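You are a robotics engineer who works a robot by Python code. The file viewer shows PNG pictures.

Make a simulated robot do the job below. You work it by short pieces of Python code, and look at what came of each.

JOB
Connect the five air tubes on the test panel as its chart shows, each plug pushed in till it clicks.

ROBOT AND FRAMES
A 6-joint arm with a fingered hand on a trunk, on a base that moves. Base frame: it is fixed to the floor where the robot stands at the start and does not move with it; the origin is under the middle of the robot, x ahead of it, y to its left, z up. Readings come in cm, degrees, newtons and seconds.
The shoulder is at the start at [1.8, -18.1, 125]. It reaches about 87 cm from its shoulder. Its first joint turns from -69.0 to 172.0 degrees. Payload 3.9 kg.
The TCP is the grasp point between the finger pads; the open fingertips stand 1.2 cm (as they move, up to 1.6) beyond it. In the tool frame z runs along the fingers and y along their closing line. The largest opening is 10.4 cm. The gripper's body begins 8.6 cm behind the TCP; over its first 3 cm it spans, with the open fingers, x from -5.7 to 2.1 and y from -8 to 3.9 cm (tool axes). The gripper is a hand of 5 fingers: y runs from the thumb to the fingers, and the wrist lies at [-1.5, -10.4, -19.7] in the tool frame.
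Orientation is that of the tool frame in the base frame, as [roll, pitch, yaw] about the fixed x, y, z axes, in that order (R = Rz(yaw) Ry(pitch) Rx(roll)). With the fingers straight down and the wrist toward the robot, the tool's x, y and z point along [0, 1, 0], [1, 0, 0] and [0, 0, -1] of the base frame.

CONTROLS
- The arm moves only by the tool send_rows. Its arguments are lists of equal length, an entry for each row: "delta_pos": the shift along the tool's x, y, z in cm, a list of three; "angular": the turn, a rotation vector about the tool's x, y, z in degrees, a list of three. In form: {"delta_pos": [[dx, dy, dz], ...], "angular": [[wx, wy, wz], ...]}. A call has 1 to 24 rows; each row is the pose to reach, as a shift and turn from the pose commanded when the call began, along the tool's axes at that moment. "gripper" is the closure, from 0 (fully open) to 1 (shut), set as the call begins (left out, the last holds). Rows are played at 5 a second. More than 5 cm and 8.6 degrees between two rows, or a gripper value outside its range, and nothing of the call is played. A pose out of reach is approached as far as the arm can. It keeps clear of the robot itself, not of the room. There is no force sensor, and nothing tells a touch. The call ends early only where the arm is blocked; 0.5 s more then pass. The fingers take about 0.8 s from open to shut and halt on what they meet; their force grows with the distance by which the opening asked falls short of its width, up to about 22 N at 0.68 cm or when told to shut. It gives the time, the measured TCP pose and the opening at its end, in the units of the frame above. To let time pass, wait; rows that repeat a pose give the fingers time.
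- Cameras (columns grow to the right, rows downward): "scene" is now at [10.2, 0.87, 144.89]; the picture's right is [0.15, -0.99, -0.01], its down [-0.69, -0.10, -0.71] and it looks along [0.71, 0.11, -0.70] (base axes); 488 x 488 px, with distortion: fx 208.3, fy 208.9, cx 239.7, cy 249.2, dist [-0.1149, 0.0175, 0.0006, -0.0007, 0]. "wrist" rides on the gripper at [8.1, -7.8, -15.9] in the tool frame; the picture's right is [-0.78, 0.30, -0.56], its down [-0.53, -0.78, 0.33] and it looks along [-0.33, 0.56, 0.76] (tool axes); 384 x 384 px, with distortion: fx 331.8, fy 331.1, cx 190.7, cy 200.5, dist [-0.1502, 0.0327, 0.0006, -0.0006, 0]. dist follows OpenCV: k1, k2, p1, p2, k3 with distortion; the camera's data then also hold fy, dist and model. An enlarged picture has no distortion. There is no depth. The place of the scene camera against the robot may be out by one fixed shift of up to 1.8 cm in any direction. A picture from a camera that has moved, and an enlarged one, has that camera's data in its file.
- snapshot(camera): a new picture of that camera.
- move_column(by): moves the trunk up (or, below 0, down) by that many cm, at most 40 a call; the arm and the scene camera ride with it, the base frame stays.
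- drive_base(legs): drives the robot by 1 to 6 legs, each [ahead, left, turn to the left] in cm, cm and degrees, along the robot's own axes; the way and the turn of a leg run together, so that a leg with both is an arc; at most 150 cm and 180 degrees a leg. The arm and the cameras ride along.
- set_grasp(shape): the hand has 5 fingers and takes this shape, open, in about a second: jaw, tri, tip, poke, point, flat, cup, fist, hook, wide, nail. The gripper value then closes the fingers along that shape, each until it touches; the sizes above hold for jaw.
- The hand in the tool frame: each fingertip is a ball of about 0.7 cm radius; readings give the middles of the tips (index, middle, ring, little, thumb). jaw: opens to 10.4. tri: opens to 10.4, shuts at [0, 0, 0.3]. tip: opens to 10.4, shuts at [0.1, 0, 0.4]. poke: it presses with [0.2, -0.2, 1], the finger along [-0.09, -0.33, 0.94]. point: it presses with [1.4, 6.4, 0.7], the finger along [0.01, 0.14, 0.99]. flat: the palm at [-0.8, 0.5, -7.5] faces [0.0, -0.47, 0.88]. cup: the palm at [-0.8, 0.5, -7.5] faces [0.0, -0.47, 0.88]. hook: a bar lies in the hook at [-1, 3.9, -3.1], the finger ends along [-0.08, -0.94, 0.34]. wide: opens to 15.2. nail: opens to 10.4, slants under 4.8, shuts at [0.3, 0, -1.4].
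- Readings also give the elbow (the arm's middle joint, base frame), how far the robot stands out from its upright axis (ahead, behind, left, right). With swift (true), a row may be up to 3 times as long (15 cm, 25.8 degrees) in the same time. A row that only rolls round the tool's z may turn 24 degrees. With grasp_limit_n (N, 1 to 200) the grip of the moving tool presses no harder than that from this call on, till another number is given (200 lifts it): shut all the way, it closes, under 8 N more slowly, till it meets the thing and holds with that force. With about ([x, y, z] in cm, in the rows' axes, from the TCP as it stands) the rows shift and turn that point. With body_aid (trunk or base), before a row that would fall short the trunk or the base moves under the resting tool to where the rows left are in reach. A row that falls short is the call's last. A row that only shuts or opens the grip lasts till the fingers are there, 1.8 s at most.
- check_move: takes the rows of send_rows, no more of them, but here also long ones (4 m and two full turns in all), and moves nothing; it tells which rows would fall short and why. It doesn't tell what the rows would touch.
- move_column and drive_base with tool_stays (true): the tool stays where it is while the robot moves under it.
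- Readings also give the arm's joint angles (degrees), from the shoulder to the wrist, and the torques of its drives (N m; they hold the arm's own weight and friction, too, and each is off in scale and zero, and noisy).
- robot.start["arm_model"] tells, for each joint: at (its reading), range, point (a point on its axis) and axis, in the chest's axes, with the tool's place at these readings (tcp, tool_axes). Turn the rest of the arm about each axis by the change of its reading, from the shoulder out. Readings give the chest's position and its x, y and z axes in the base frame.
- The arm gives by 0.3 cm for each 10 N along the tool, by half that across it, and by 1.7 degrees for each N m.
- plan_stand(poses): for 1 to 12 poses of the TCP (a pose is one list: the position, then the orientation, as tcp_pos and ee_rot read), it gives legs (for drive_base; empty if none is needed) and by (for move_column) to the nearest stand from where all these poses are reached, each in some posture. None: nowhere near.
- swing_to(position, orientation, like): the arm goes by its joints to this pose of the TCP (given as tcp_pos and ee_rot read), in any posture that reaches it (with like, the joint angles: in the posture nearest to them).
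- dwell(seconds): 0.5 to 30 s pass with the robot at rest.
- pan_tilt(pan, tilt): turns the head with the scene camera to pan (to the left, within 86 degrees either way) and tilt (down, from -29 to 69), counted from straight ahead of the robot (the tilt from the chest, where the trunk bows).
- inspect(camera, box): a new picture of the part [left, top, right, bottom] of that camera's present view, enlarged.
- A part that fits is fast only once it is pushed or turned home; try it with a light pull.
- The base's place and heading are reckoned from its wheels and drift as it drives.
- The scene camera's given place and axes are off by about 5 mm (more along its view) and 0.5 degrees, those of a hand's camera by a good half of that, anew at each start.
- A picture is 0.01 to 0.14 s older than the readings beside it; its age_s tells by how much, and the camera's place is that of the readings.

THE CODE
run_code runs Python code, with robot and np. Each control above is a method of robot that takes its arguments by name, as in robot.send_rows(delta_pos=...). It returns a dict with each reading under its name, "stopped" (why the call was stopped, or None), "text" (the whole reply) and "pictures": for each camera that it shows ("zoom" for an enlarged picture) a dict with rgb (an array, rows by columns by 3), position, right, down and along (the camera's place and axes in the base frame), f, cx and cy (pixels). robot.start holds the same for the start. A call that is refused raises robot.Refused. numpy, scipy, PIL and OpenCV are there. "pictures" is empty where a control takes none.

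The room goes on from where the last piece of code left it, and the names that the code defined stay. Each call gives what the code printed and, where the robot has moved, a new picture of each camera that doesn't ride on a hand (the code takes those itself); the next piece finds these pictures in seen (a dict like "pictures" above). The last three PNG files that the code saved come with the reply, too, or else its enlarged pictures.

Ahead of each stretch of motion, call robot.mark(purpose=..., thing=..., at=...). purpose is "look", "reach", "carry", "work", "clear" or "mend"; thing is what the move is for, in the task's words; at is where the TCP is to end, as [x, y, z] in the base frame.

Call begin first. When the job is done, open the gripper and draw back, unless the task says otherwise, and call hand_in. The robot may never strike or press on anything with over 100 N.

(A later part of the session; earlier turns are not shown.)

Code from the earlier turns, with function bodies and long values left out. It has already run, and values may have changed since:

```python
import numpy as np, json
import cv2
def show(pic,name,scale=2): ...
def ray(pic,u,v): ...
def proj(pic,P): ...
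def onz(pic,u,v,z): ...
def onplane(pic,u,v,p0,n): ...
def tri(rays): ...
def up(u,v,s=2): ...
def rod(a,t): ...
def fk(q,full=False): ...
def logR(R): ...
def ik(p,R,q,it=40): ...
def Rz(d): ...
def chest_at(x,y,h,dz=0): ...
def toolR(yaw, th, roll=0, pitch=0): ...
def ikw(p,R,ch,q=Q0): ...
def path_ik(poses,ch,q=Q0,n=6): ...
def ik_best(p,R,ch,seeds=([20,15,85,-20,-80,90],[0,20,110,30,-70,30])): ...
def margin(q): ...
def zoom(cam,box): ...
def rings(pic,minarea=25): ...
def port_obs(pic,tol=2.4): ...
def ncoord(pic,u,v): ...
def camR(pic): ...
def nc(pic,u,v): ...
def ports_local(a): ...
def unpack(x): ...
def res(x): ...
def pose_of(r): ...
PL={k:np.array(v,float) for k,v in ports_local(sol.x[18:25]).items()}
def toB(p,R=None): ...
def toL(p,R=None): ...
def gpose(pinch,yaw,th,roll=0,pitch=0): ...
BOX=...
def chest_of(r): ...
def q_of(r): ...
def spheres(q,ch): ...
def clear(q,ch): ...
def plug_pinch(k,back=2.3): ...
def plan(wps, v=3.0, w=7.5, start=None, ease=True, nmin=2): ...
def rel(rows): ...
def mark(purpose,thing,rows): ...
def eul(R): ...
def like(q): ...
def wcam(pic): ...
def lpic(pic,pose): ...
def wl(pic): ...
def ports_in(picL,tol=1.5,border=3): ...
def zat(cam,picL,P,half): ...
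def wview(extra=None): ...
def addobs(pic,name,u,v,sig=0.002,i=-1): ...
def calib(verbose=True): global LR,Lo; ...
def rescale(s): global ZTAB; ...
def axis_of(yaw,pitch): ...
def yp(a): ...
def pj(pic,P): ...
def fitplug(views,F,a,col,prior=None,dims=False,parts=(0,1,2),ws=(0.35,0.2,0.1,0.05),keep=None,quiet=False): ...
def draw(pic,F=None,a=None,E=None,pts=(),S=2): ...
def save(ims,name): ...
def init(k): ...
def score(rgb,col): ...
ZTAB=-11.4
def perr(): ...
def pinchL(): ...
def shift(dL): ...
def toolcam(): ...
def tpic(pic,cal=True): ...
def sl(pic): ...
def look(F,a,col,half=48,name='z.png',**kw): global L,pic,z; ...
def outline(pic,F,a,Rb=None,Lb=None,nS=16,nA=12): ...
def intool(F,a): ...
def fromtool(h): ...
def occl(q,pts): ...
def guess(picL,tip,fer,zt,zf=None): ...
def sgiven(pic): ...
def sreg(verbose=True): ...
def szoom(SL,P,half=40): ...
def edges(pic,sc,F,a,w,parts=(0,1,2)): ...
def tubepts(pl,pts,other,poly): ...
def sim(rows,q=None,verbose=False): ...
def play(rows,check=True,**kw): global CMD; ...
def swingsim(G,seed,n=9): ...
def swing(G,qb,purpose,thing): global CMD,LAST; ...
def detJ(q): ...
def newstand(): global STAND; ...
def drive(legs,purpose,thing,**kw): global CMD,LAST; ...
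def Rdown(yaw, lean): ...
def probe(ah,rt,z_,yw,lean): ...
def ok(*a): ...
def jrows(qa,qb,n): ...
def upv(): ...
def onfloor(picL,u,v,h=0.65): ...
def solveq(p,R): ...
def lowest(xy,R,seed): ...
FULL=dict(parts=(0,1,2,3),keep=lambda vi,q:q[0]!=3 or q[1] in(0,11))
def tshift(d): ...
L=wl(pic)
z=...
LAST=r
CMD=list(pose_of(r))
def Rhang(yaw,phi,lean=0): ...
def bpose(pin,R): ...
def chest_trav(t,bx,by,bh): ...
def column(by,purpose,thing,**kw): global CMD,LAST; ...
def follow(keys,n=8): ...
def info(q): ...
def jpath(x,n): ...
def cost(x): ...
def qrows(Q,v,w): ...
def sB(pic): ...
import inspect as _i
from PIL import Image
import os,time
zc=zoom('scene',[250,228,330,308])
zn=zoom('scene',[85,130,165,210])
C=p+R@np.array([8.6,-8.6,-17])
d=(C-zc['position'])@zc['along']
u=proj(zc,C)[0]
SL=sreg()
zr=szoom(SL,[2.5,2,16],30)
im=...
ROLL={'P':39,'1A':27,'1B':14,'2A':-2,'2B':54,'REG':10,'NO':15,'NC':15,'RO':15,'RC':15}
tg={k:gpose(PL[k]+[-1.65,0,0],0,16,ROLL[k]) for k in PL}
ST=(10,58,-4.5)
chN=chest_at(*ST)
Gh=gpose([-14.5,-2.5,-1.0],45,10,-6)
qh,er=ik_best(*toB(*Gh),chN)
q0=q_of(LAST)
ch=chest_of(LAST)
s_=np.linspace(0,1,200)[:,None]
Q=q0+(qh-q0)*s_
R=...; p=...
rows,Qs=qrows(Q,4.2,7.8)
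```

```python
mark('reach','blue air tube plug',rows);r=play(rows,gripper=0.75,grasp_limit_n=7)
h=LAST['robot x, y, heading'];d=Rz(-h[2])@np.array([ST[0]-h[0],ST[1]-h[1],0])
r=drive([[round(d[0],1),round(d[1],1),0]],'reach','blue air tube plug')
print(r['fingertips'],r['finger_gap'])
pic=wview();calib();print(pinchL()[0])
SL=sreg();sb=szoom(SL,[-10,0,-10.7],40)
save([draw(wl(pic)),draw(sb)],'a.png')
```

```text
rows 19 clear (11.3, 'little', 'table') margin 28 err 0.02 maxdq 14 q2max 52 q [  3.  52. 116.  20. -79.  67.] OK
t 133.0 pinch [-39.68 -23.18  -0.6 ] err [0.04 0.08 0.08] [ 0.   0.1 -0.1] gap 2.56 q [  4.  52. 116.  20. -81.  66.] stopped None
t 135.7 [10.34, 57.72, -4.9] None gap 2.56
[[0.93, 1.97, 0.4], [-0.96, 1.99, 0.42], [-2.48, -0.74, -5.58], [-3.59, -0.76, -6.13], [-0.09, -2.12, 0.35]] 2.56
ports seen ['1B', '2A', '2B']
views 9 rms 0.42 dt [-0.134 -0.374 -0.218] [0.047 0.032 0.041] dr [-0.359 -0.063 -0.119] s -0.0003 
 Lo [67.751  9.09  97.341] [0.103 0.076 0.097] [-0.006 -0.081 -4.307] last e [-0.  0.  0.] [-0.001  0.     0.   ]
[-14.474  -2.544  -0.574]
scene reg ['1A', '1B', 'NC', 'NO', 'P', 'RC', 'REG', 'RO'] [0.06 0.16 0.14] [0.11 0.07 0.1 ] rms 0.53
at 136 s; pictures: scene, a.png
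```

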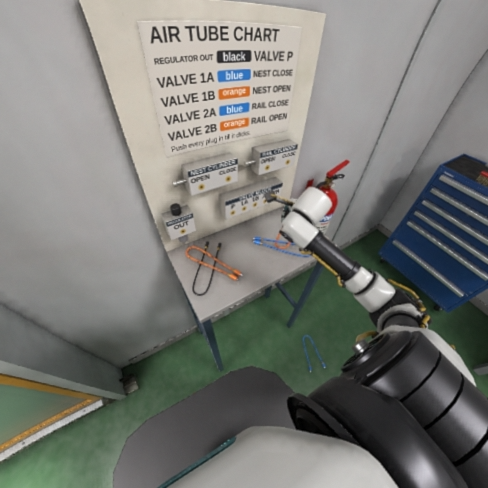

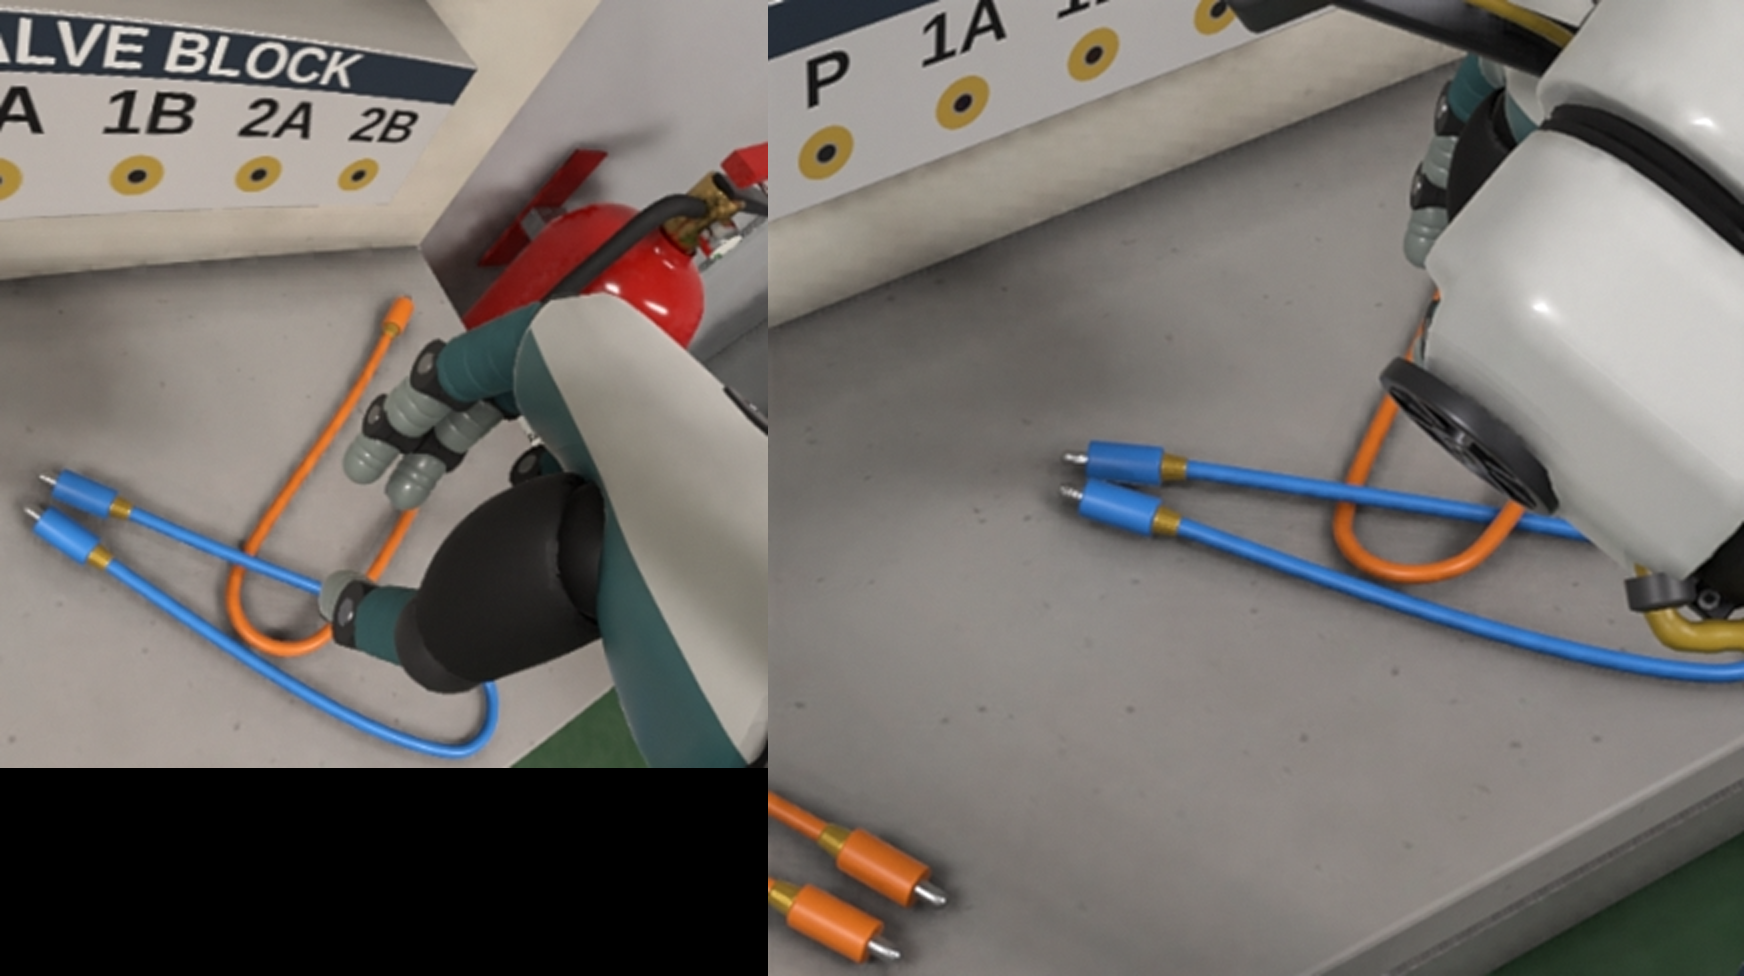

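```python
Lw=wl(pic)
Fn,an=guess(Lw,(27,511),(100,558),-10.7);Ff,af=guess(Lw,(43,479),(120,508),-10.7)
zw=wl(zat('wrist',Lw,(Fn+Ff)/2-1.2*an,40));zs=szoom(SL,(Fn+Ff)/2-1.2*an,30)
Fn,an=fitplug([zw,zs],Fn,an,'b',parts=(0,1,2),ws=(0.2,0.1,0.05));En=fitplug.E
Ff,af=fitplug([zw,zs],Ff,af,'b',parts=(0,1,2),ws=(0.2,0.1,0.05));Ef=fitplug.E
save([draw(zw,Fn,an,En[0]+Ef[0]),draw(zs,Fn,an,En[1]+Ef[1])],'a.png')
for nm,pts in [('near',[(108,565),(160,597),(215,633),(270,670),(330,705),(420,748)]),('far',[(130,513),(180,533),(240,555),(310,583)]),('or',[(243,560),(233,600),(250,638),(285,649),(320,637)])]:
    P_=[onz(Lw,*up(*p),-11.0) for p in pts];print(nm,[(round(float((p-Fn)@an),1),round(float(np.cross(an,p-Fn)[2]),1)) for p in P_])
print('far plug rel',(Ff-Fn)@an,np.cross(an,Ff-Fn)[2],ZTAB)
```

```text
fit F [ -7.57   4.43 -10.8 ] yaw,pitch [36.6  0.6] [] sd [0.01 0.01 0.03 0.36 1.  ] n [44, 44] rms 0.67
fit F [ -6.23   3.4  -10.85] yaw,pitch [46.8 -6.2] [] sd [0.01 0.01 0.03 0.5  1.  ] n [44, 40] rms 0.72
near [(-3.2, 0.0), (-5.6, -0.1), (-8.3, -0.0), (-11.1, 0.1), (-14.1, 0.0), (-18.6, -0.3)]
far [(-2.6, -2.3), (-4.8, -2.8), (-7.5, -3.5), (-10.8, -4.2)]
or [(-7.7, -3.4), (-8.2, -1.6), (-9.7, -0.6), (-11.2, -1.0), (-12.4, -2.3)]
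far plug rel 0.454775310851792 -1.6249759755013926 -11.4
at 136 s; pictures: a.png
```

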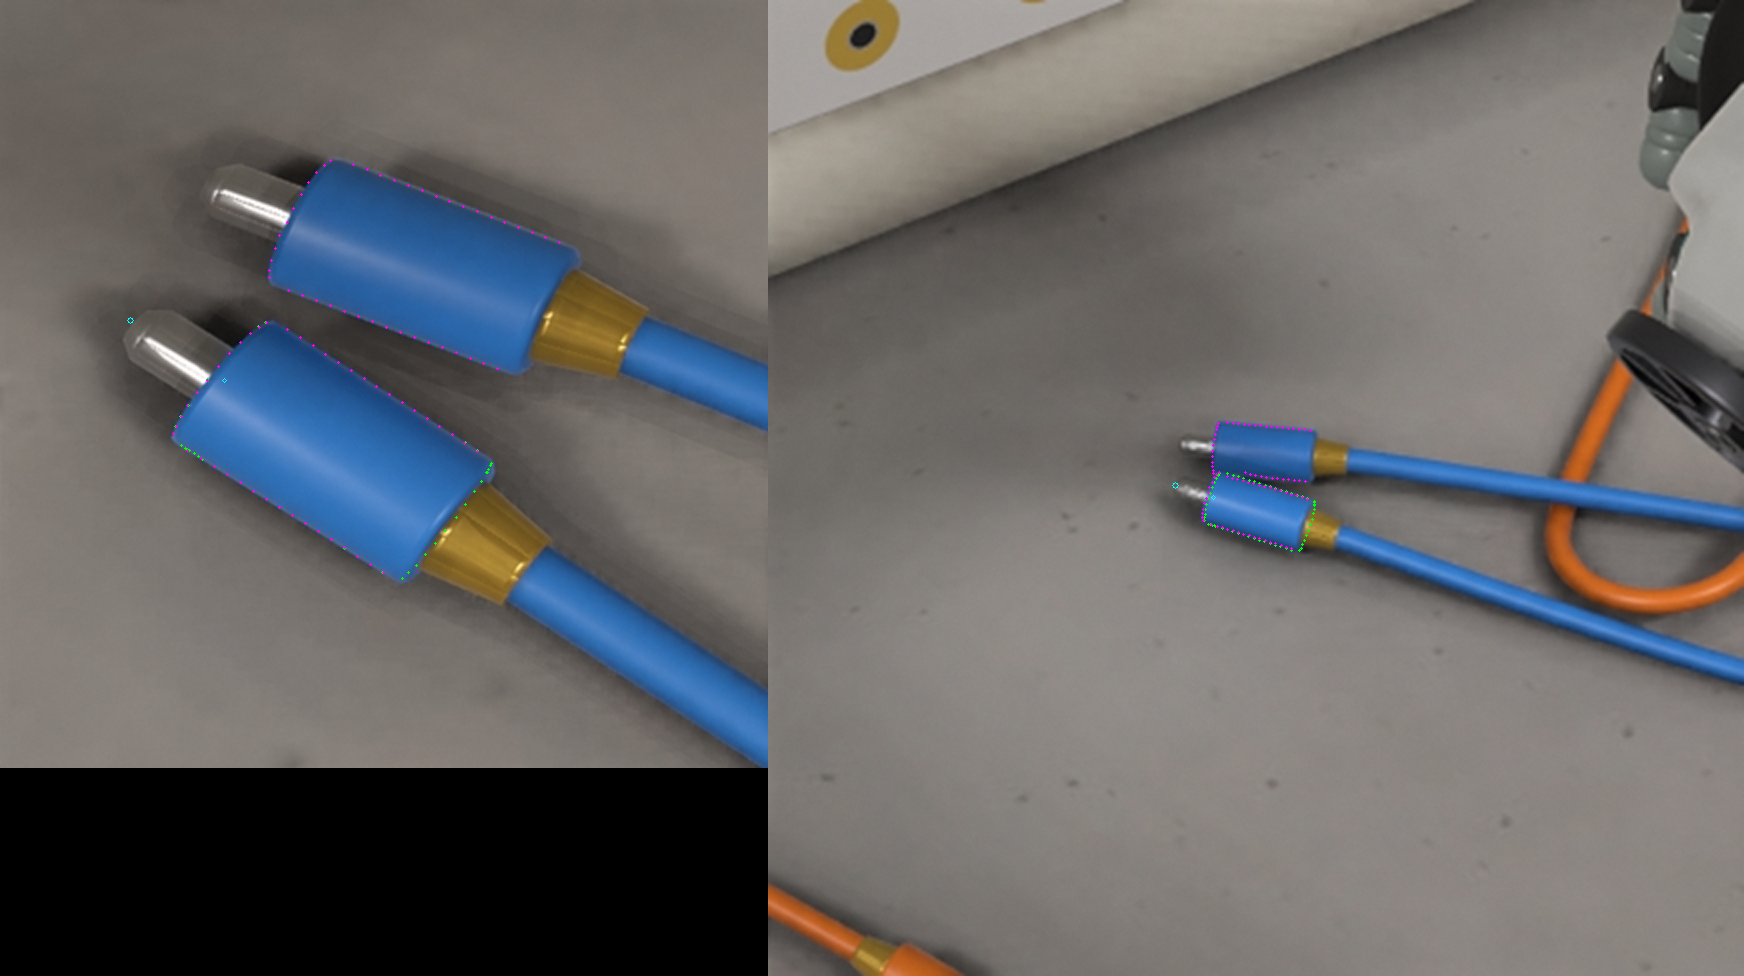

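```python
PZ=np.array([0,0,0.45]);ZT=-11.44
def tipsL(r=None):
    r=r or LAST;p,R=toL(*pose_of(r));return p+np.array(r['fingertips'])[[0,1,4]]@R.T
def zpinch(R,hb,tips=((0.93,1.6,0.4),(-0.96,1.6,0.42),(-0.05,-1.7,0.35))):
    return ZT+hb-((np.array(tips)-PZ)@R.T)[:,2].min()
def gp(F,a,s,lat,hb,th=10,roll=-4,dy=0):
    yw=np.degrees(np.arctan2(a[1],a[0]));ah=axis_of(yw,0);lf=np.array([-ah[1],ah[0],0]);R=toolR(yw+dy,th,roll)
    p=F-s*ah+lat*lf;p[2]=zpinch(R,hb);return p-R@PZ,R
sim.need=0.0
w1=[gp(Fn,an,4.9,0.75,3.5),gp(Fn,an,4.55,0.75,0.98)]
w2=[gp(Fn,an,4.4,-0.85,0.92),gp(Fn,an,3.2,-0.55,0.92),gp(Fn,an,1.6,-0.1,0.9)]
r1=plan(w1,v=2.2);r2=plan(w2,v=0.8,start=r1[-1]);rows=r1+r2
mark('reach','blue air tube plug',rows);r=play(rows)
print(tipsL()-[0,0,ZT],r['fingertips'])
Fq,aq=look(Fn,an,'b',half=56,**FULL)
```

```text
rows 14 clear (6.0, 'little', 'table') margin 29 err 0.02 maxdq 8 q2max 46 q [ 16.  18.  95.  -9. -78.  56.] OK
t 139.3 pinch [ -8.84   3.43 -10.33] err [-0.04  0.04  0.18] [ 0.2  0.1 -0.1] gap 2.54 q [ 16.  17.  96. -10. -78.  56.] stopped None
[[ -6.945   2.406   1.449]
 [ -8.413   1.265   1.105]
 [-10.184   5.075   1.052]] [[0.93, 1.97, 0.4], [-0.96, 1.99, 0.42], [-2.48, -0.74, -5.58], [-3.59, -0.76, -6.13], [-0.09, -2.12, 0.35]]
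fit F [ -7.74   4.64 -10.88] yaw,pitch [40.3  5.5] [] sd [0.76 0.64 0.15 3.98 8.34] n [20] rms 0.34
in tool: F [ 1.49 -0.35  0.79] a [ 0.996 -0.058  0.073] pinch to axis [-0.07 -0.26  0.68] behind front 1.56
at 139 s; pictures: scene, z.png
```

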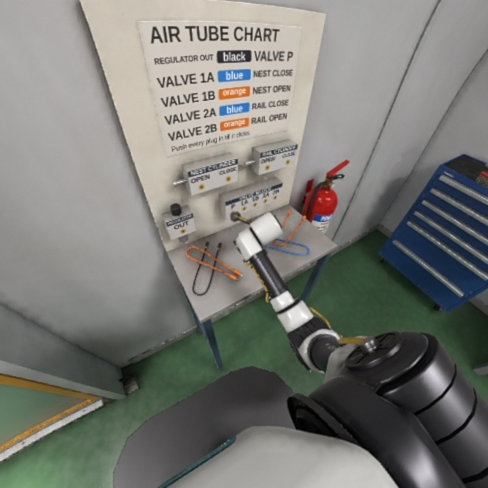

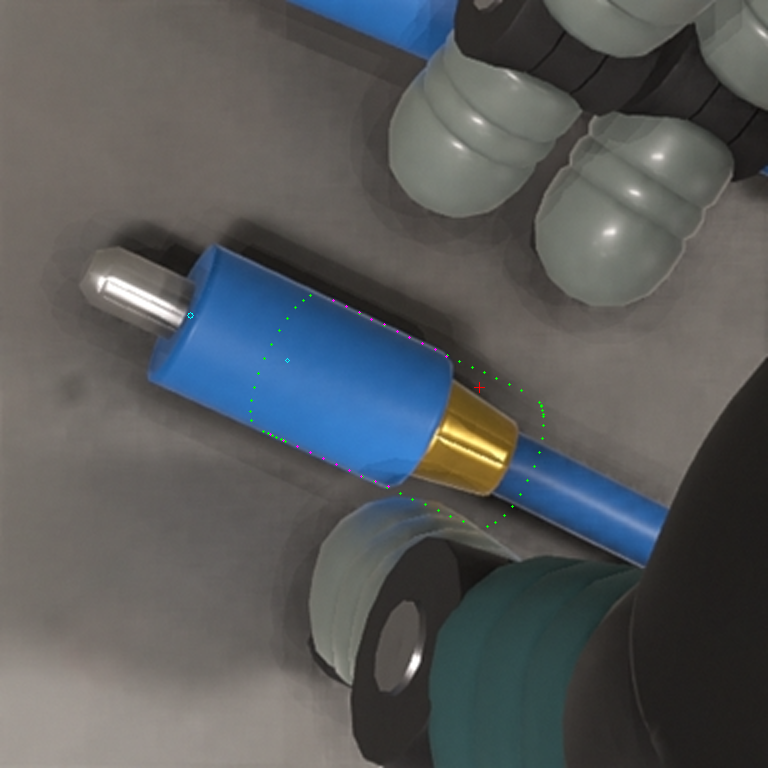

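```python
def flat(z0=-10.8): return lambda F,a:np.r_[(F[2]-z0)/0.03,np.degrees(np.arcsin(a[2]))/1.5]
F0,a0=guess(z,(88,275),(465,440),-10.8)
Fq,aq=look(F0,a0,'b',half=56,prior=flat(),**FULL)
Fq2,aq2=fitplug([z],Fq,aq,'b',**FULL)
im=draw(z,Fq,aq,fitplug.E[0],pts=list(tipsL()));save([im,draw(L)],'z.png')
print(pinchL()[0],perr())
```

```text
fit F [ -6.93   5.3  -10.81] yaw,pitch [38.   0.9] [] sd [0.01 0.01 0.03 0.52 1.04] n [42] rms 0.35
in tool: F [ 2.52 -0.4   0.9 ] a [ 0.987 -0.025  0.156] pinch to axis [-0.09 -0.33  0.49] behind front 2.64
fit F [ -6.93   5.29 -10.83] yaw,pitch [38.2  1.3] [] sd [0.02 0.02 0.06 0.8  1.68] n [42] rms 0.31
[ -8.836   3.434 -10.33 ] [-0.043  0.036  0.18 ]
at 139 s; pictures: z.png
```

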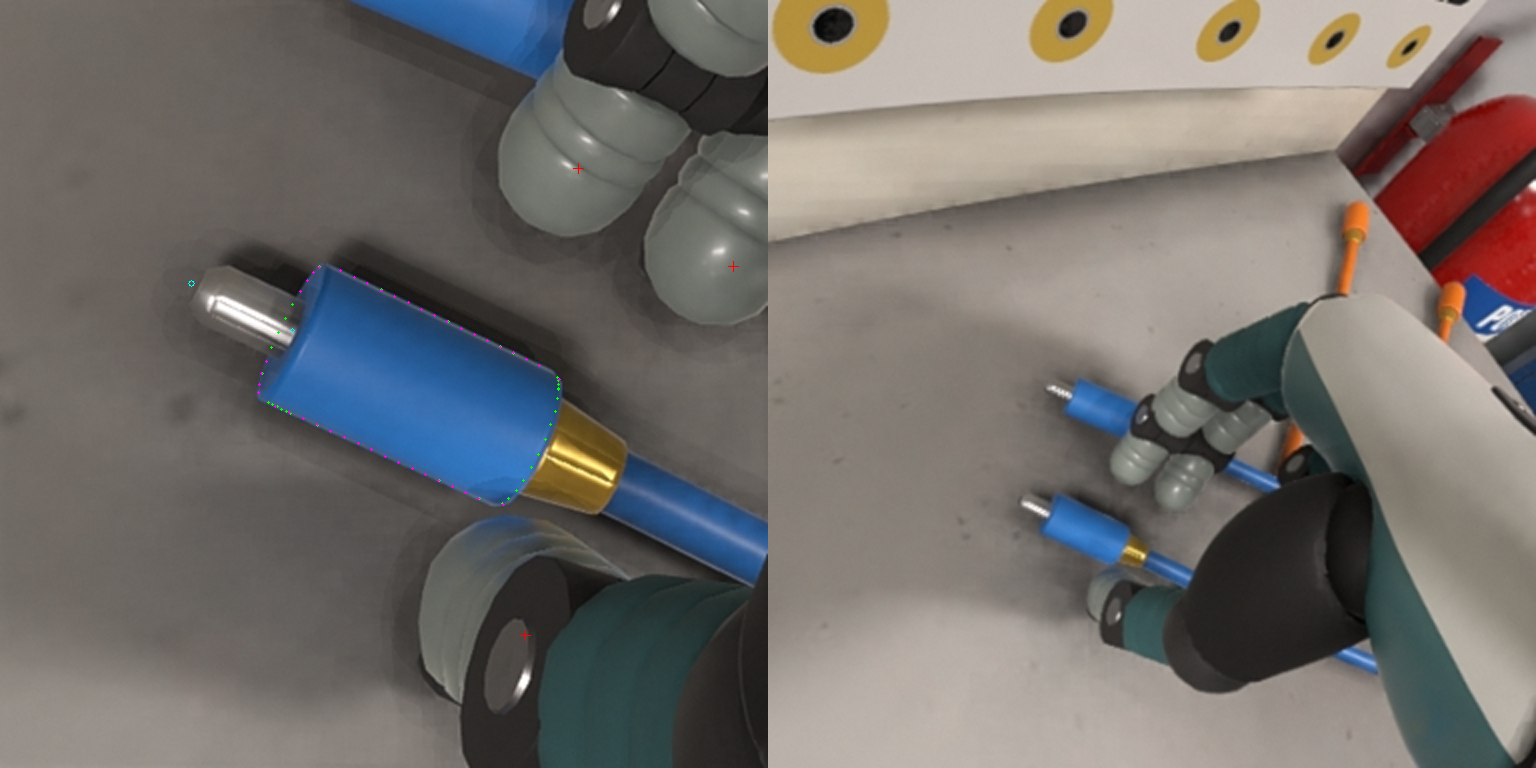

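```python
Fn,an=Fq,aq
G=gp(Fn,an,1.58,0.0,0.76);G=(G[0]-[0,0,0.08],G[1])
rows=plan([G],v=0.6,nmin=3);mark('reach','blue air tube plug',rows);r=play(rows,gripper=0.80)
print(tipsL()-[0,0,ZT],r['fingertips'],r['joint torques'])
Fq,aq=look(Fn,an,'b',half=48,prior=flat(),**FULL);save([draw(z,Fq,aq,fitplug.E[0],pts=list(tipsL()))],'z.png')
```

```text
t 140.4 pinch [ -8.22   4.04 -10.52] err [-0.04 -0.28  0.21] [-0.3 -0.3 -0.1] gap 1.98 q [ 17.  16.  95. -10. -77.  54.] stopped None
[[-6.519  3.255  1.199]
 [-7.797  2.196  0.938]
 [-9.227  5.331  1.099]] [[0.87, 1.68, 0.45], [-0.81, 1.71, 0.42], [-2.48, -0.74, -5.58], [-3.64, -0.75, -6.29], [0.05, -1.62, 0.15]] [9.61, 4.03, -1.62, 5.14, -0.69, 0.01, -0.2]
fit F [ -6.43   4.9  -10.8 ] yaw,pitch [28.3 -0.1] [] sd [0.01 0.02 0.03 0.86 1.5 ] n [14] rms 1.30
in tool: F [1.85 0.39 0.64] a [0.968 0.167 0.186] pinch to axis [-0.06  0.06  0.27] behind front 1.98
at 140 s; pictures: scene, z.png
```

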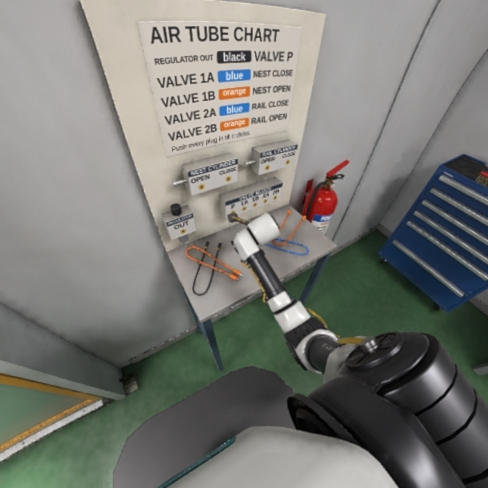

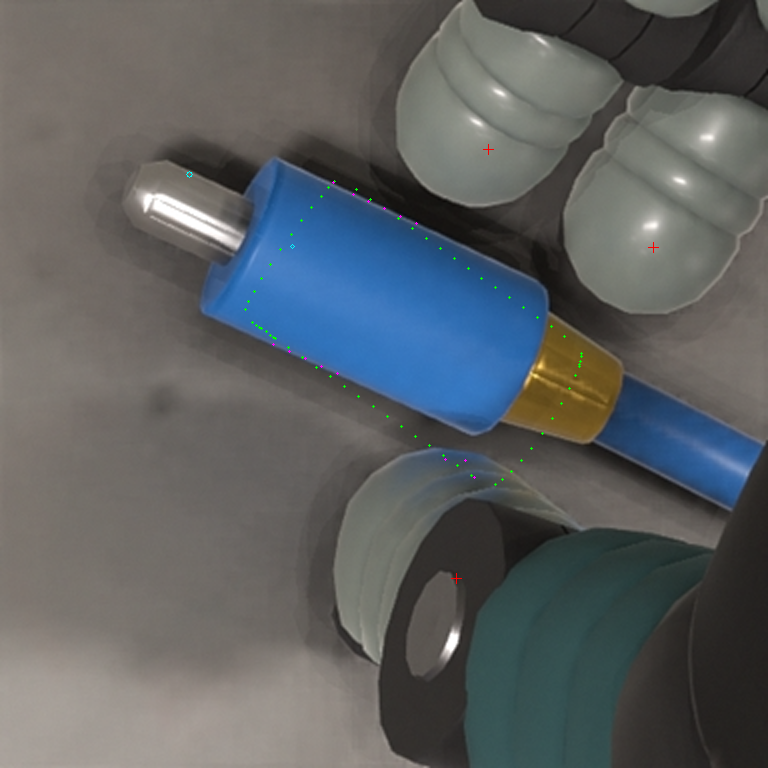

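```python
F0,a0=guess(z,(130,190),(562,378),-10.8)
Fq,aq=look(F0,a0,'b',half=56,prior=flat(),**FULL)
SL=sreg();zs=szoom(SL,Fq,24)
zf=wl(zat('wrist',L,pinchL()[0]+[0.5,-1.5,0],56))
save([draw(zf,pts=list(tipsL())),draw(zs,pts=list(tipsL()),S=1.5)],'z.png')
print(tipsL()-[0,0,ZT],robot.dwell.__doc__)
```

```text
fit F [ -6.17   5.25 -10.79] yaw,pitch [39.7  0.3] [] sd [0.01 0.01 0.03 0.58 1.05] n [42] rms 0.39
in tool: F [2.27 0.28 0.7 ] a [ 0.985 -0.031  0.167] pinch to axis [-0.04  0.36  0.31] behind front 2.35
scene reg ['1A', '1B', '2A', '2B', 'NC', 'NO', 'RC', 'REG', 'RO'] [0.07 0.18 0.15] [0.11 0.08 0.11] rms 0.54
[[-6.519  3.255  1.199]
 [-7.797  2.196  0.938]
 [-9.227  5.331  1.099]] None
at 140 s; pictures: z.png
```

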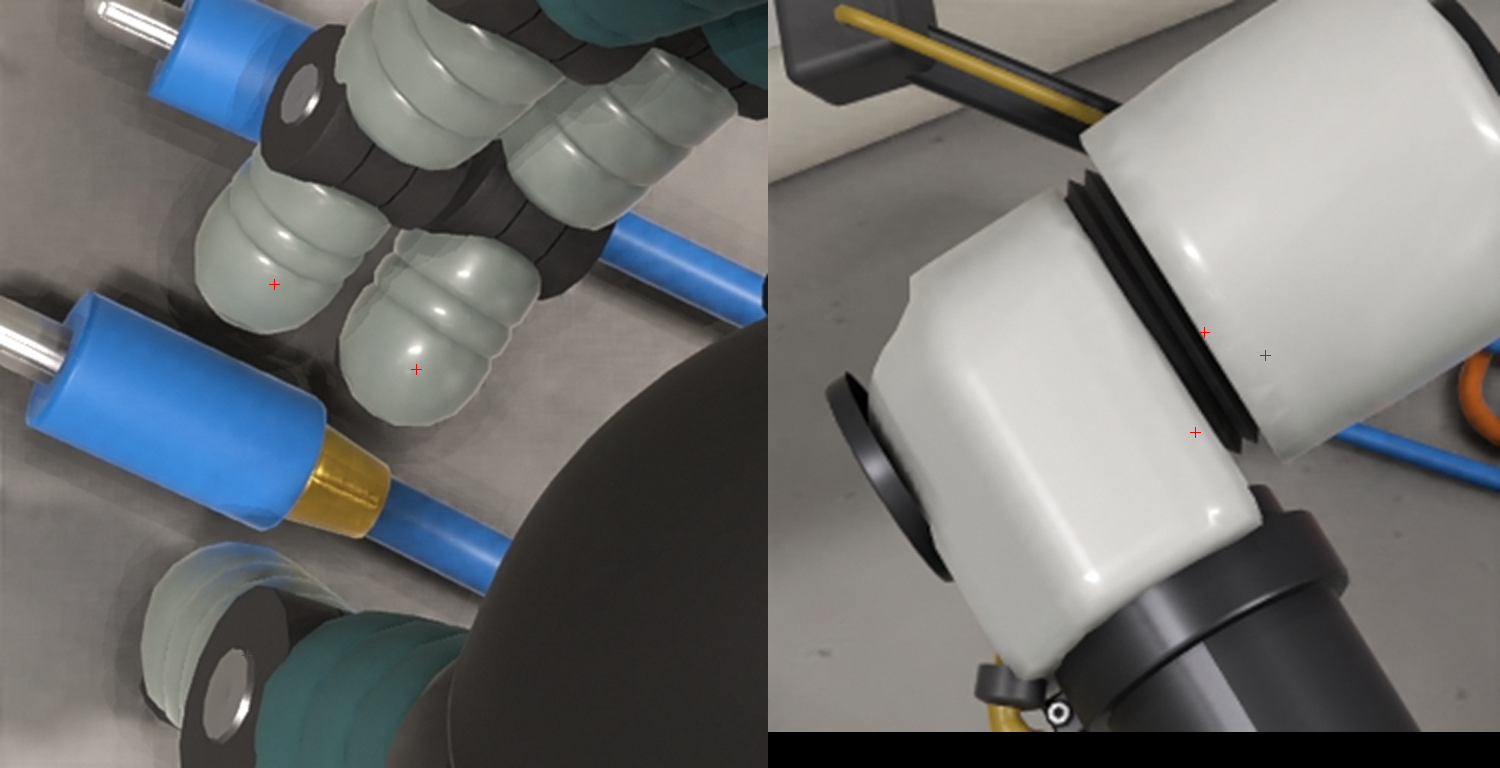

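```python
mark('reach','blue air tube plug',[CMD])
rows=plan([shift([0,0,0.3])],v=0.3,nmin=2);r=play(rows,gripper=0.55)
print(tipsL()-[0,0,ZT],r['fingertips'],r['joint torques'])
Fq,aq=look(Fq,aq,'b',half=64,prior=flat(),**FULL);save([draw(z,Fq,aq,fitplug.E[0],pts=list(tipsL())),draw(L)],'z.png')
```

```text
rows 400 clear (-3.8, 'palm', 'panel') margin -18 err 64.06 maxdq 6 q2max 16 q [125.  -1.   2. -15. -74.  51.] NOT OK
Traceback (most recent call last):
  File "code105", line 2, in <module>
    rows=plan([shift([0,0,0.3])],v=0.3,nmin=2);r=play(rows,gripper=0.55)
                                                 ~~~~^^^^^^^^^^^^^^^^^^^
  File "code49", line 17, in play
    if not sim.ok: raise RuntimeError('plan not ok')
                   ^^^^^^^^^^^^^^^^^^^^^^^^^^^^^^^^^
RuntimeError: plan not ok
at 140 s; pictures: none, as the robot has not moved
```

```python
def lshift(d): p,R=toL(*CMD);return p+np.array(d,float),R
rows=plan([lshift([0,0,0.3])],v=0.3,nmin=2);mark('reach','blue air tube plug',rows);r=play(rows,gripper=0.55)
print(tipsL()-[0,0,ZT],r['fingertips'],r['joint torques'])
Fq,aq=look(Fq,aq,'b',half=64,prior=flat(),**FULL);save([draw(z,Fq,aq,fitplug.E[0],pts=list(tipsL())),draw(L)],'z.png')
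```

```text
t 143.0 pinch [ -8.22   4.23 -10.3 ] err [-0.05 -0.09  0.13] [-0.   0.  -0.1] gap 4.43 q [ 17.  16.  96. -10. -78.  54.] stopped None
[[ -5.703   2.381   1.529]
 [ -7.093   1.264   1.278]
 [-10.013   6.315   1.067]] [[0.87, 3.03, 0.42], [-0.93, 3.04, 0.36], [-2.51, -0.68, -5.54], [-3.63, -0.84, -6.18], [-0.11, -2.74, 0.31]] [10.69, 4.0, -1.45, 5.83, -1.05, 0.35, -0.23]
fit F [ -6.33   5.37 -10.81] yaw,pitch [40.1  0.9] [] sd [0.01 0.01 0.03 0.6  1.11] n [42] rms 0.35
in tool: F [2.07 0.23 0.9 ] a [ 0.987 -0.038  0.155] pinch to axis [-0.08  0.31  0.56] behind front 2.17
at 143 s; pictures: scene, z.png
```

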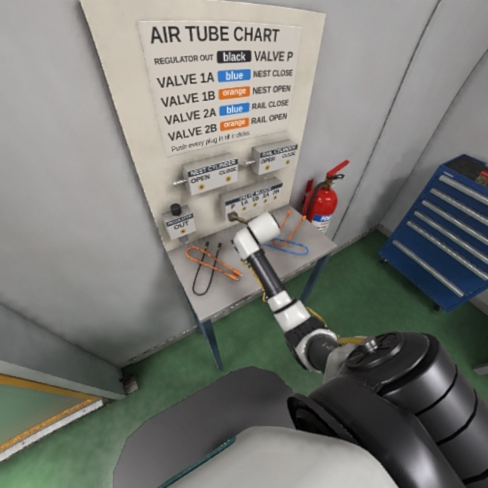

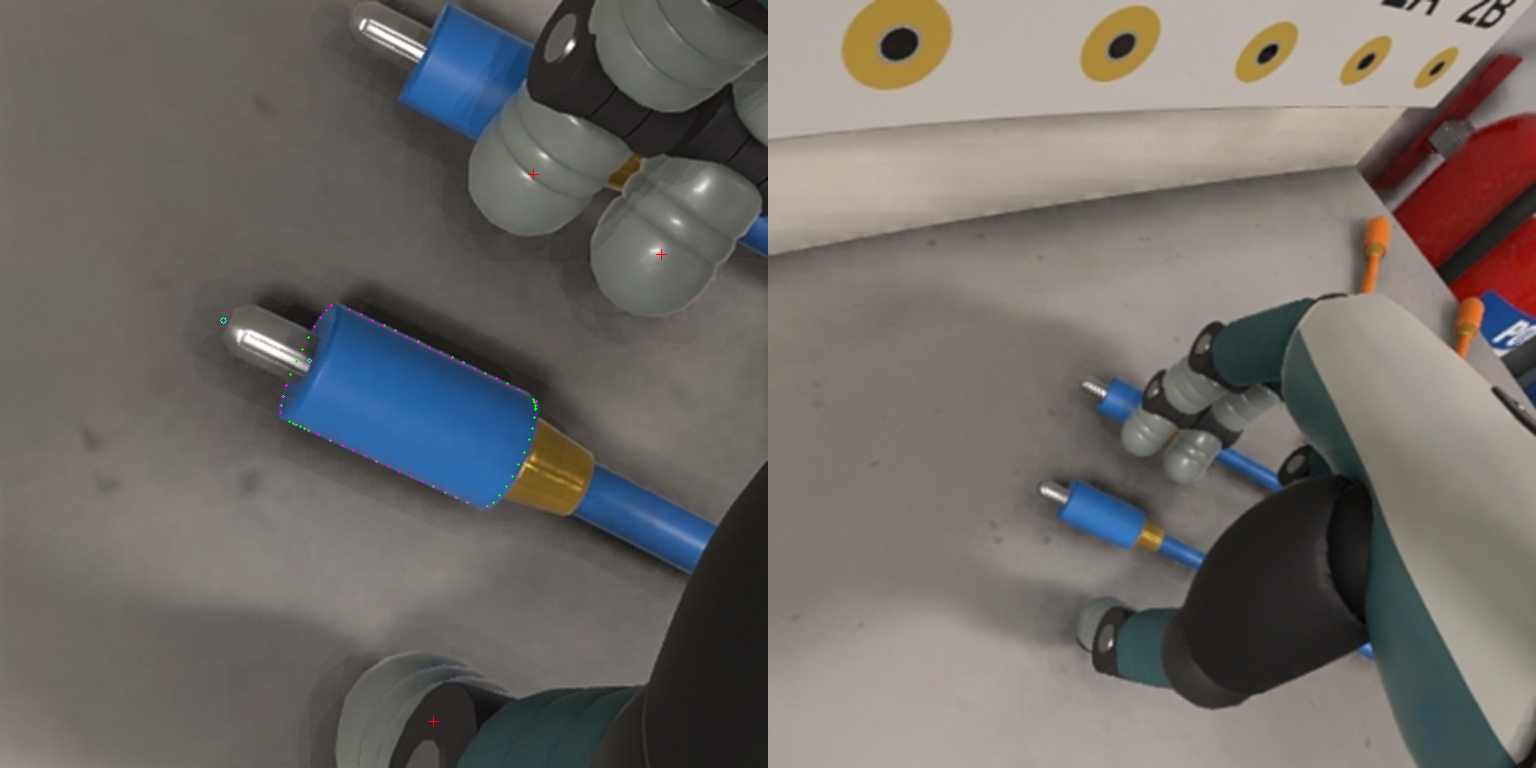

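```python
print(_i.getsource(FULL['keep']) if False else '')
Fn,an=Fq,aq
G=gp(Fn,an,1.55,0.0,0.88,th=8,roll=-2);G=(G[0]-[0,0,0.13],G[1])
rows=plan([G],v=0.6,nmin=3);mark('reach','blue air tube plug',rows);r=play(rows,gripper=0.72,grasp_limit_n=10)
print(tipsL()-[0,0,ZT],r['fingertips'],r['joint torques'])
Fq,aq=look(Fn,an,'b',half=48,prior=flat(),**FULL);save([draw(z,Fq,aq,fitplug.E[0],pts=list(tipsL()))],'z.png')
c=FULL['keep'].__code__;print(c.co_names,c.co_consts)
pn,R=pinchL()
pre=gpose(PL['1A']+[-3.5,0,0],0,16,27)
wp=[(G[0]+[0,0,2.0],G[1]),gpose([-6.0,4.6,-4.5],20,12,10),pre]
rows=plan(wp,v=1.4,w=4.5);sim(rows)
fin=gpose(PL['1A']+[-1.5,0,0],0,16,27);sim(plan([fin],start=rows[-1],v=0.5),q=sim(rows))
```

```text
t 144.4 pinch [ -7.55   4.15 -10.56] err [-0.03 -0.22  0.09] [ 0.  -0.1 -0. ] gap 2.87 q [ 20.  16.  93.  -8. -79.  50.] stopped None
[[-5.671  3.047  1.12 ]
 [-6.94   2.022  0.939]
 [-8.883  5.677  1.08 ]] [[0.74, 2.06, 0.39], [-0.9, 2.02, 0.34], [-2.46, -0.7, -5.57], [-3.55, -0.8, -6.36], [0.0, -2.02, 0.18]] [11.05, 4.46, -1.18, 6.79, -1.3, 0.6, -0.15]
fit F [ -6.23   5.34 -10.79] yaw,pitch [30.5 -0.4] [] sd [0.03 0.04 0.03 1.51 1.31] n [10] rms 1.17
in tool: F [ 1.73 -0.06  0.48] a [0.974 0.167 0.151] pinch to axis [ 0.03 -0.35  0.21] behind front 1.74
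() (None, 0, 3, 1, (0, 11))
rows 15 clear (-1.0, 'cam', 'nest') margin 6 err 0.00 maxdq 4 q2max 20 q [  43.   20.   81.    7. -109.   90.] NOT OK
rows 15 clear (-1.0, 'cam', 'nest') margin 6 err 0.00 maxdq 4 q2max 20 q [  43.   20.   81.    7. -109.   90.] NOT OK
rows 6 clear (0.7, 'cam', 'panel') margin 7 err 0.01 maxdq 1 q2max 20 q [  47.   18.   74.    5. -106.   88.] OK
at 145 s; pictures: scene, z.png
```

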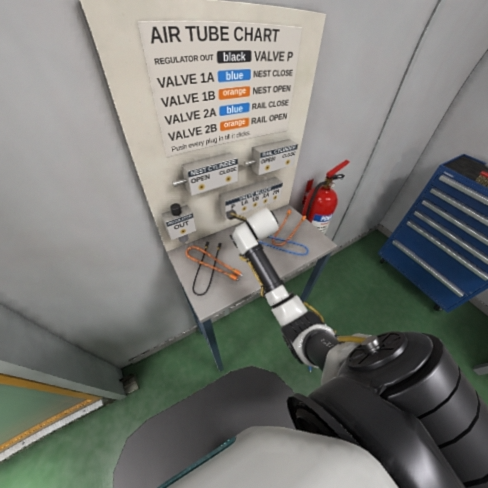

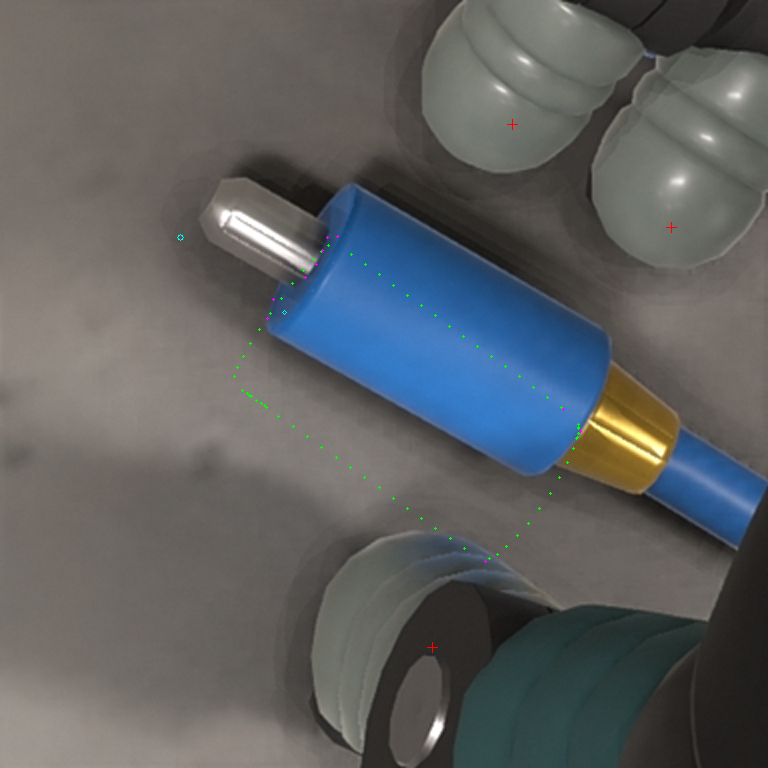

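```python
import json
fs=sorted(f for f in os.listdir('pics') if f.endswith('_wrist.png'))[-6:];print(fs)
def loadpic(f):
    j=json.load(open('pics/'+f[:-4]+'.json'));d={k:(np.array(v) if isinstance(v,list) else v) for k,v in j.items()};d['rgb']=np.array(Image.open('pics/'+f).convert('RGB'));return d
d=loadpic(fs[-1]);print({k:v for k,v in d.items() if k!='rgb'});print({k:v for k,v in pic.items() if k!='rgb'})
def ortho(L,x0,x1,u0,u1,zz,S=50):
    xs=np.arange(x1,x0,-1/S);us=np.arange(u1,u0,-1/S);X,U=np.meshgrid(xs,us,indexing='ij')
    uv=pj(L,np.c_[X.ravel(),U.ravel(),np.full(X.size,zz)]).reshape(X.shape+(2,)).astype(np.float32)
    return cv2.remap(L['rgb'],uv[...,0],uv[...,1],cv2.INTER_CUBIC)
```

```text
['485_wrist.png', '488_wrist.png', '491_wrist.png', '494_wrist.png', '502_wrist.png', '506_wrist.png']
{'position': array([ 60.31,  23.79, 103.86]), 'right': array([-0.523, -0.722,  0.453]), 'down': array([-0.837,  0.335, -0.433]), 'along': array([ 0.161, -0.605, -0.78 ]), 'f': 331.8, 'cx': 190.7, 'cy': 200.5, 'fy': 331.1, 'dist': array([-0.15 ,  0.033,  0.001, -0.001,  0.   ]), 'model': 'radial', 'age_s': 0.041}
{'position': array([ 60.31,  23.79, 103.86]), 'right': array([-0.523, -0.722,  0.453]), 'down': array([-0.837,  0.335, -0.433]), 'along': array([ 0.161, -0.605, -0.78 ]), 'f': 331.8, 'cx': 190.7, 'cy': 200.5, 'fy': 331.1, 'dist': array([-0.15 ,  0.033,  0.001, -0.001,  0.   ]), 'model': 'radial', 'age_s': 0.041}
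at 145 s; pictures: none, as the robot has not moved
```

```python
ims=[]
for f in ['485_wrist.png','491_wrist.png','502_wrist.png','506_wrist.png']:
    im=ortho(wl(loadpic(f)),-16,2,-5,11,ZT,S=45).copy()
    for x in range(-15,2,3):
        for u in range(-3,11,3): cv2.drawMarker(im,(int((11-u)*45),int((2-x)*45)),(255,0,0),cv2.MARKER_CROSS,8,1)
    cv2.putText(im,f[:3],(5,25),0,0.8,(255,0,0),2);ims.append(im)
Image.fromarray(np.vstack([np.hstack(ims[:2]),np.hstack(ims[2:])])).save('m.png')
```

```text
at 145 s; pictures: m.png
```

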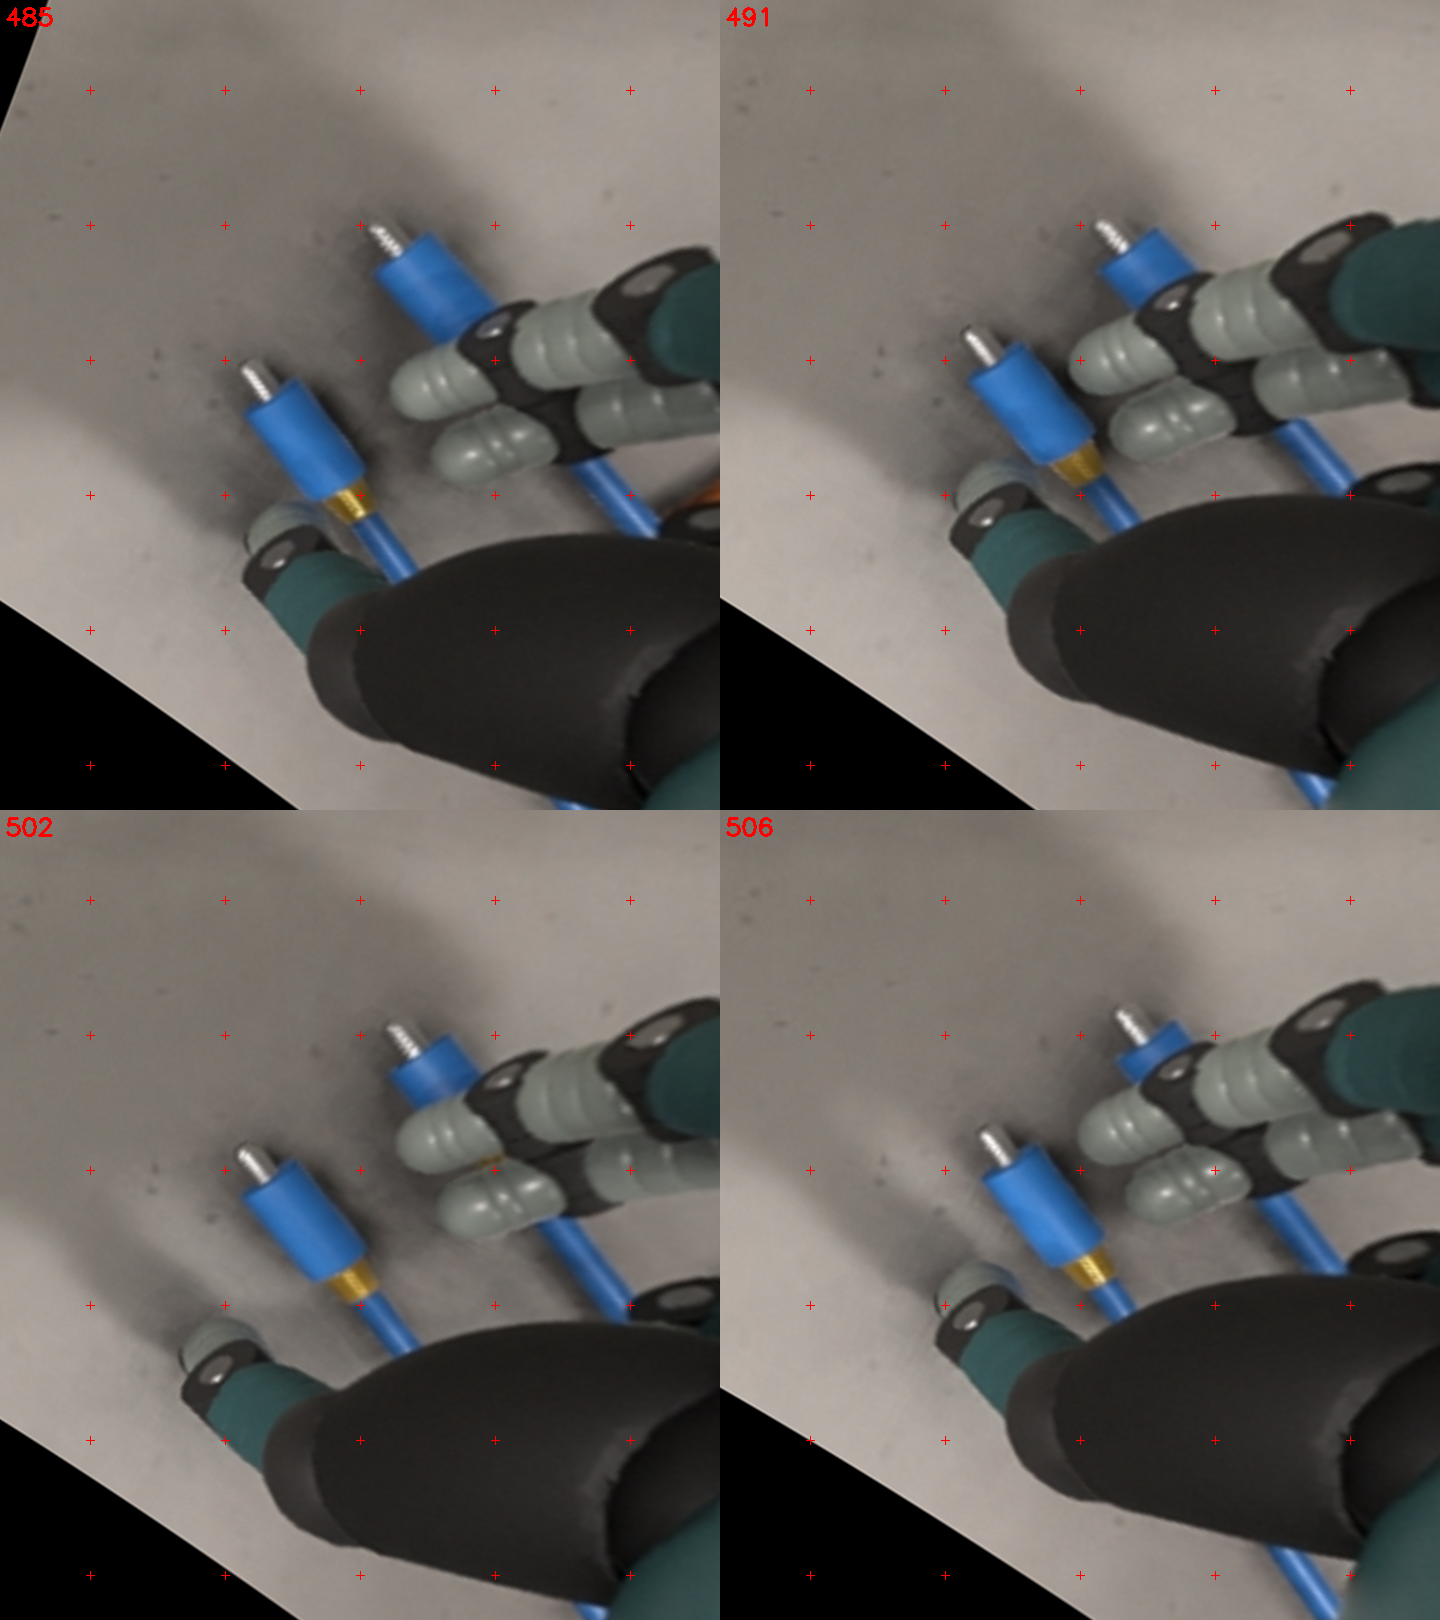

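```python
F0,a0=guess(z,(207,205),(615,428),-10.8)
Fq,aq=look(F0,a0,'b',half=48,prior=flat(),**FULL)
def carry(port,G,roll,th=16,back=3.5):
    P_=PL[port];wp=[(G[0]+[0,0,2.0],G[1]),gpose(P_+[-7.3,0,-4.5],16,13,roll*0.6),gpose(P_+[-6.0,0,-0.4],2,th,roll),gpose(P_+[-back,0,0],0,th,roll)]
    return wp
G=toL(*CMD);rows=plan(carry('1A',G,27),v=1.5,w=5);sim(rows,verbose=True)
```

```text
fit F [ -5.92   4.92 -10.8 ] yaw,pitch [37.7  0.4] [] sd [0.01 0.01 0.03 0.52 0.99] n [42] rms 0.32
in tool: F [1.68 0.45 0.51] a [0.99  0.042 0.134] pinch to axis [-0.05  0.38  0.27] behind front 1.75
[-7.6  4.3 -9.3] [ 20.  17.  93.  -8. -80.  50.] 0.0 (np.float64(4.6), 'knuckle', 'valve')
[-7.6  4.3 -7.9] [ 21.  17.  94.  -7. -82.  50.] 0.0 (np.float64(4.6), 'knuckle', 'valve')
[-7.6  4.4 -6.8] [ 23.  17.  94.  -7. -87.  52.] 0.0 (np.float64(4.6), 'knuckle', 'valve')
[-7.5  4.5 -6.2] [ 25.  17.  94.  -6. -90.  56.] 0.0 (np.float64(4.6), 'cam', 'nest')
[-7.5  4.5 -5.7] [ 27.  18.  93.  -5. -93.  59.] 0.0 (np.float64(3.7), 'cam', 'nest')
[-7.5  4.6 -5.3] [ 28.  18.  92.  -3. -96.  63.] 0.0 (np.float64(3.0), 'cam', 'nest')
[-7.4  4.6 -4.9] [ 30.  18.  91.  -1. -99.  66.] 0.0 (np.float64(2.3), 'cam', 'nest')
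[-7.4  4.6 -4.4] [  31.   19.   90.    1. -101.   70.] 0.0 (np.float64(1.8), 'cam', 'nest')
[-7.3  4.7 -3.8] [  32.   20.   90.    3. -104.   74.] 0.0 (np.float64(1.4), 'cam', 'nest')
[-7.2  4.7 -3. ] [  34.   21.   90.    6. -106.   79.] 0.0 (np.float64(1.1), 'cam', 'nest')
[-7.   4.6 -1.9] [  35.   22.   90.    8. -108.   83.] 0.0 (np.float64(1.3), 'cam', 'nest')
[-6.6  4.6 -0.7] [  37.   23.   89.   11. -110.   88.] 0.0 (np.float64(1.8), 'cam', 'nest')
[-5.6  4.6  0.2] [  39.   22.   87.   11. -111.   90.] 0.0 (np.float64(2.0), 'cam', 'nest')
[-4.2  4.6  0.4] [  42.   21.   82.    8. -109.   90.] 0.0 (np.float64(1.6), 'cam', 'nest')
[-3.6  4.6  0.4] [  43.   20.   81.    7. -109.   90.] 0.01 (np.float64(1.6), 'cam', 'nest')
rows 15 clear (1.1, 'cam', 'nest') margin 4 err 0.01 maxdq 4 q2max 23 q [  43.   20.   81.    7. -109.   90.] OK
at 145 s; pictures: z.png
```

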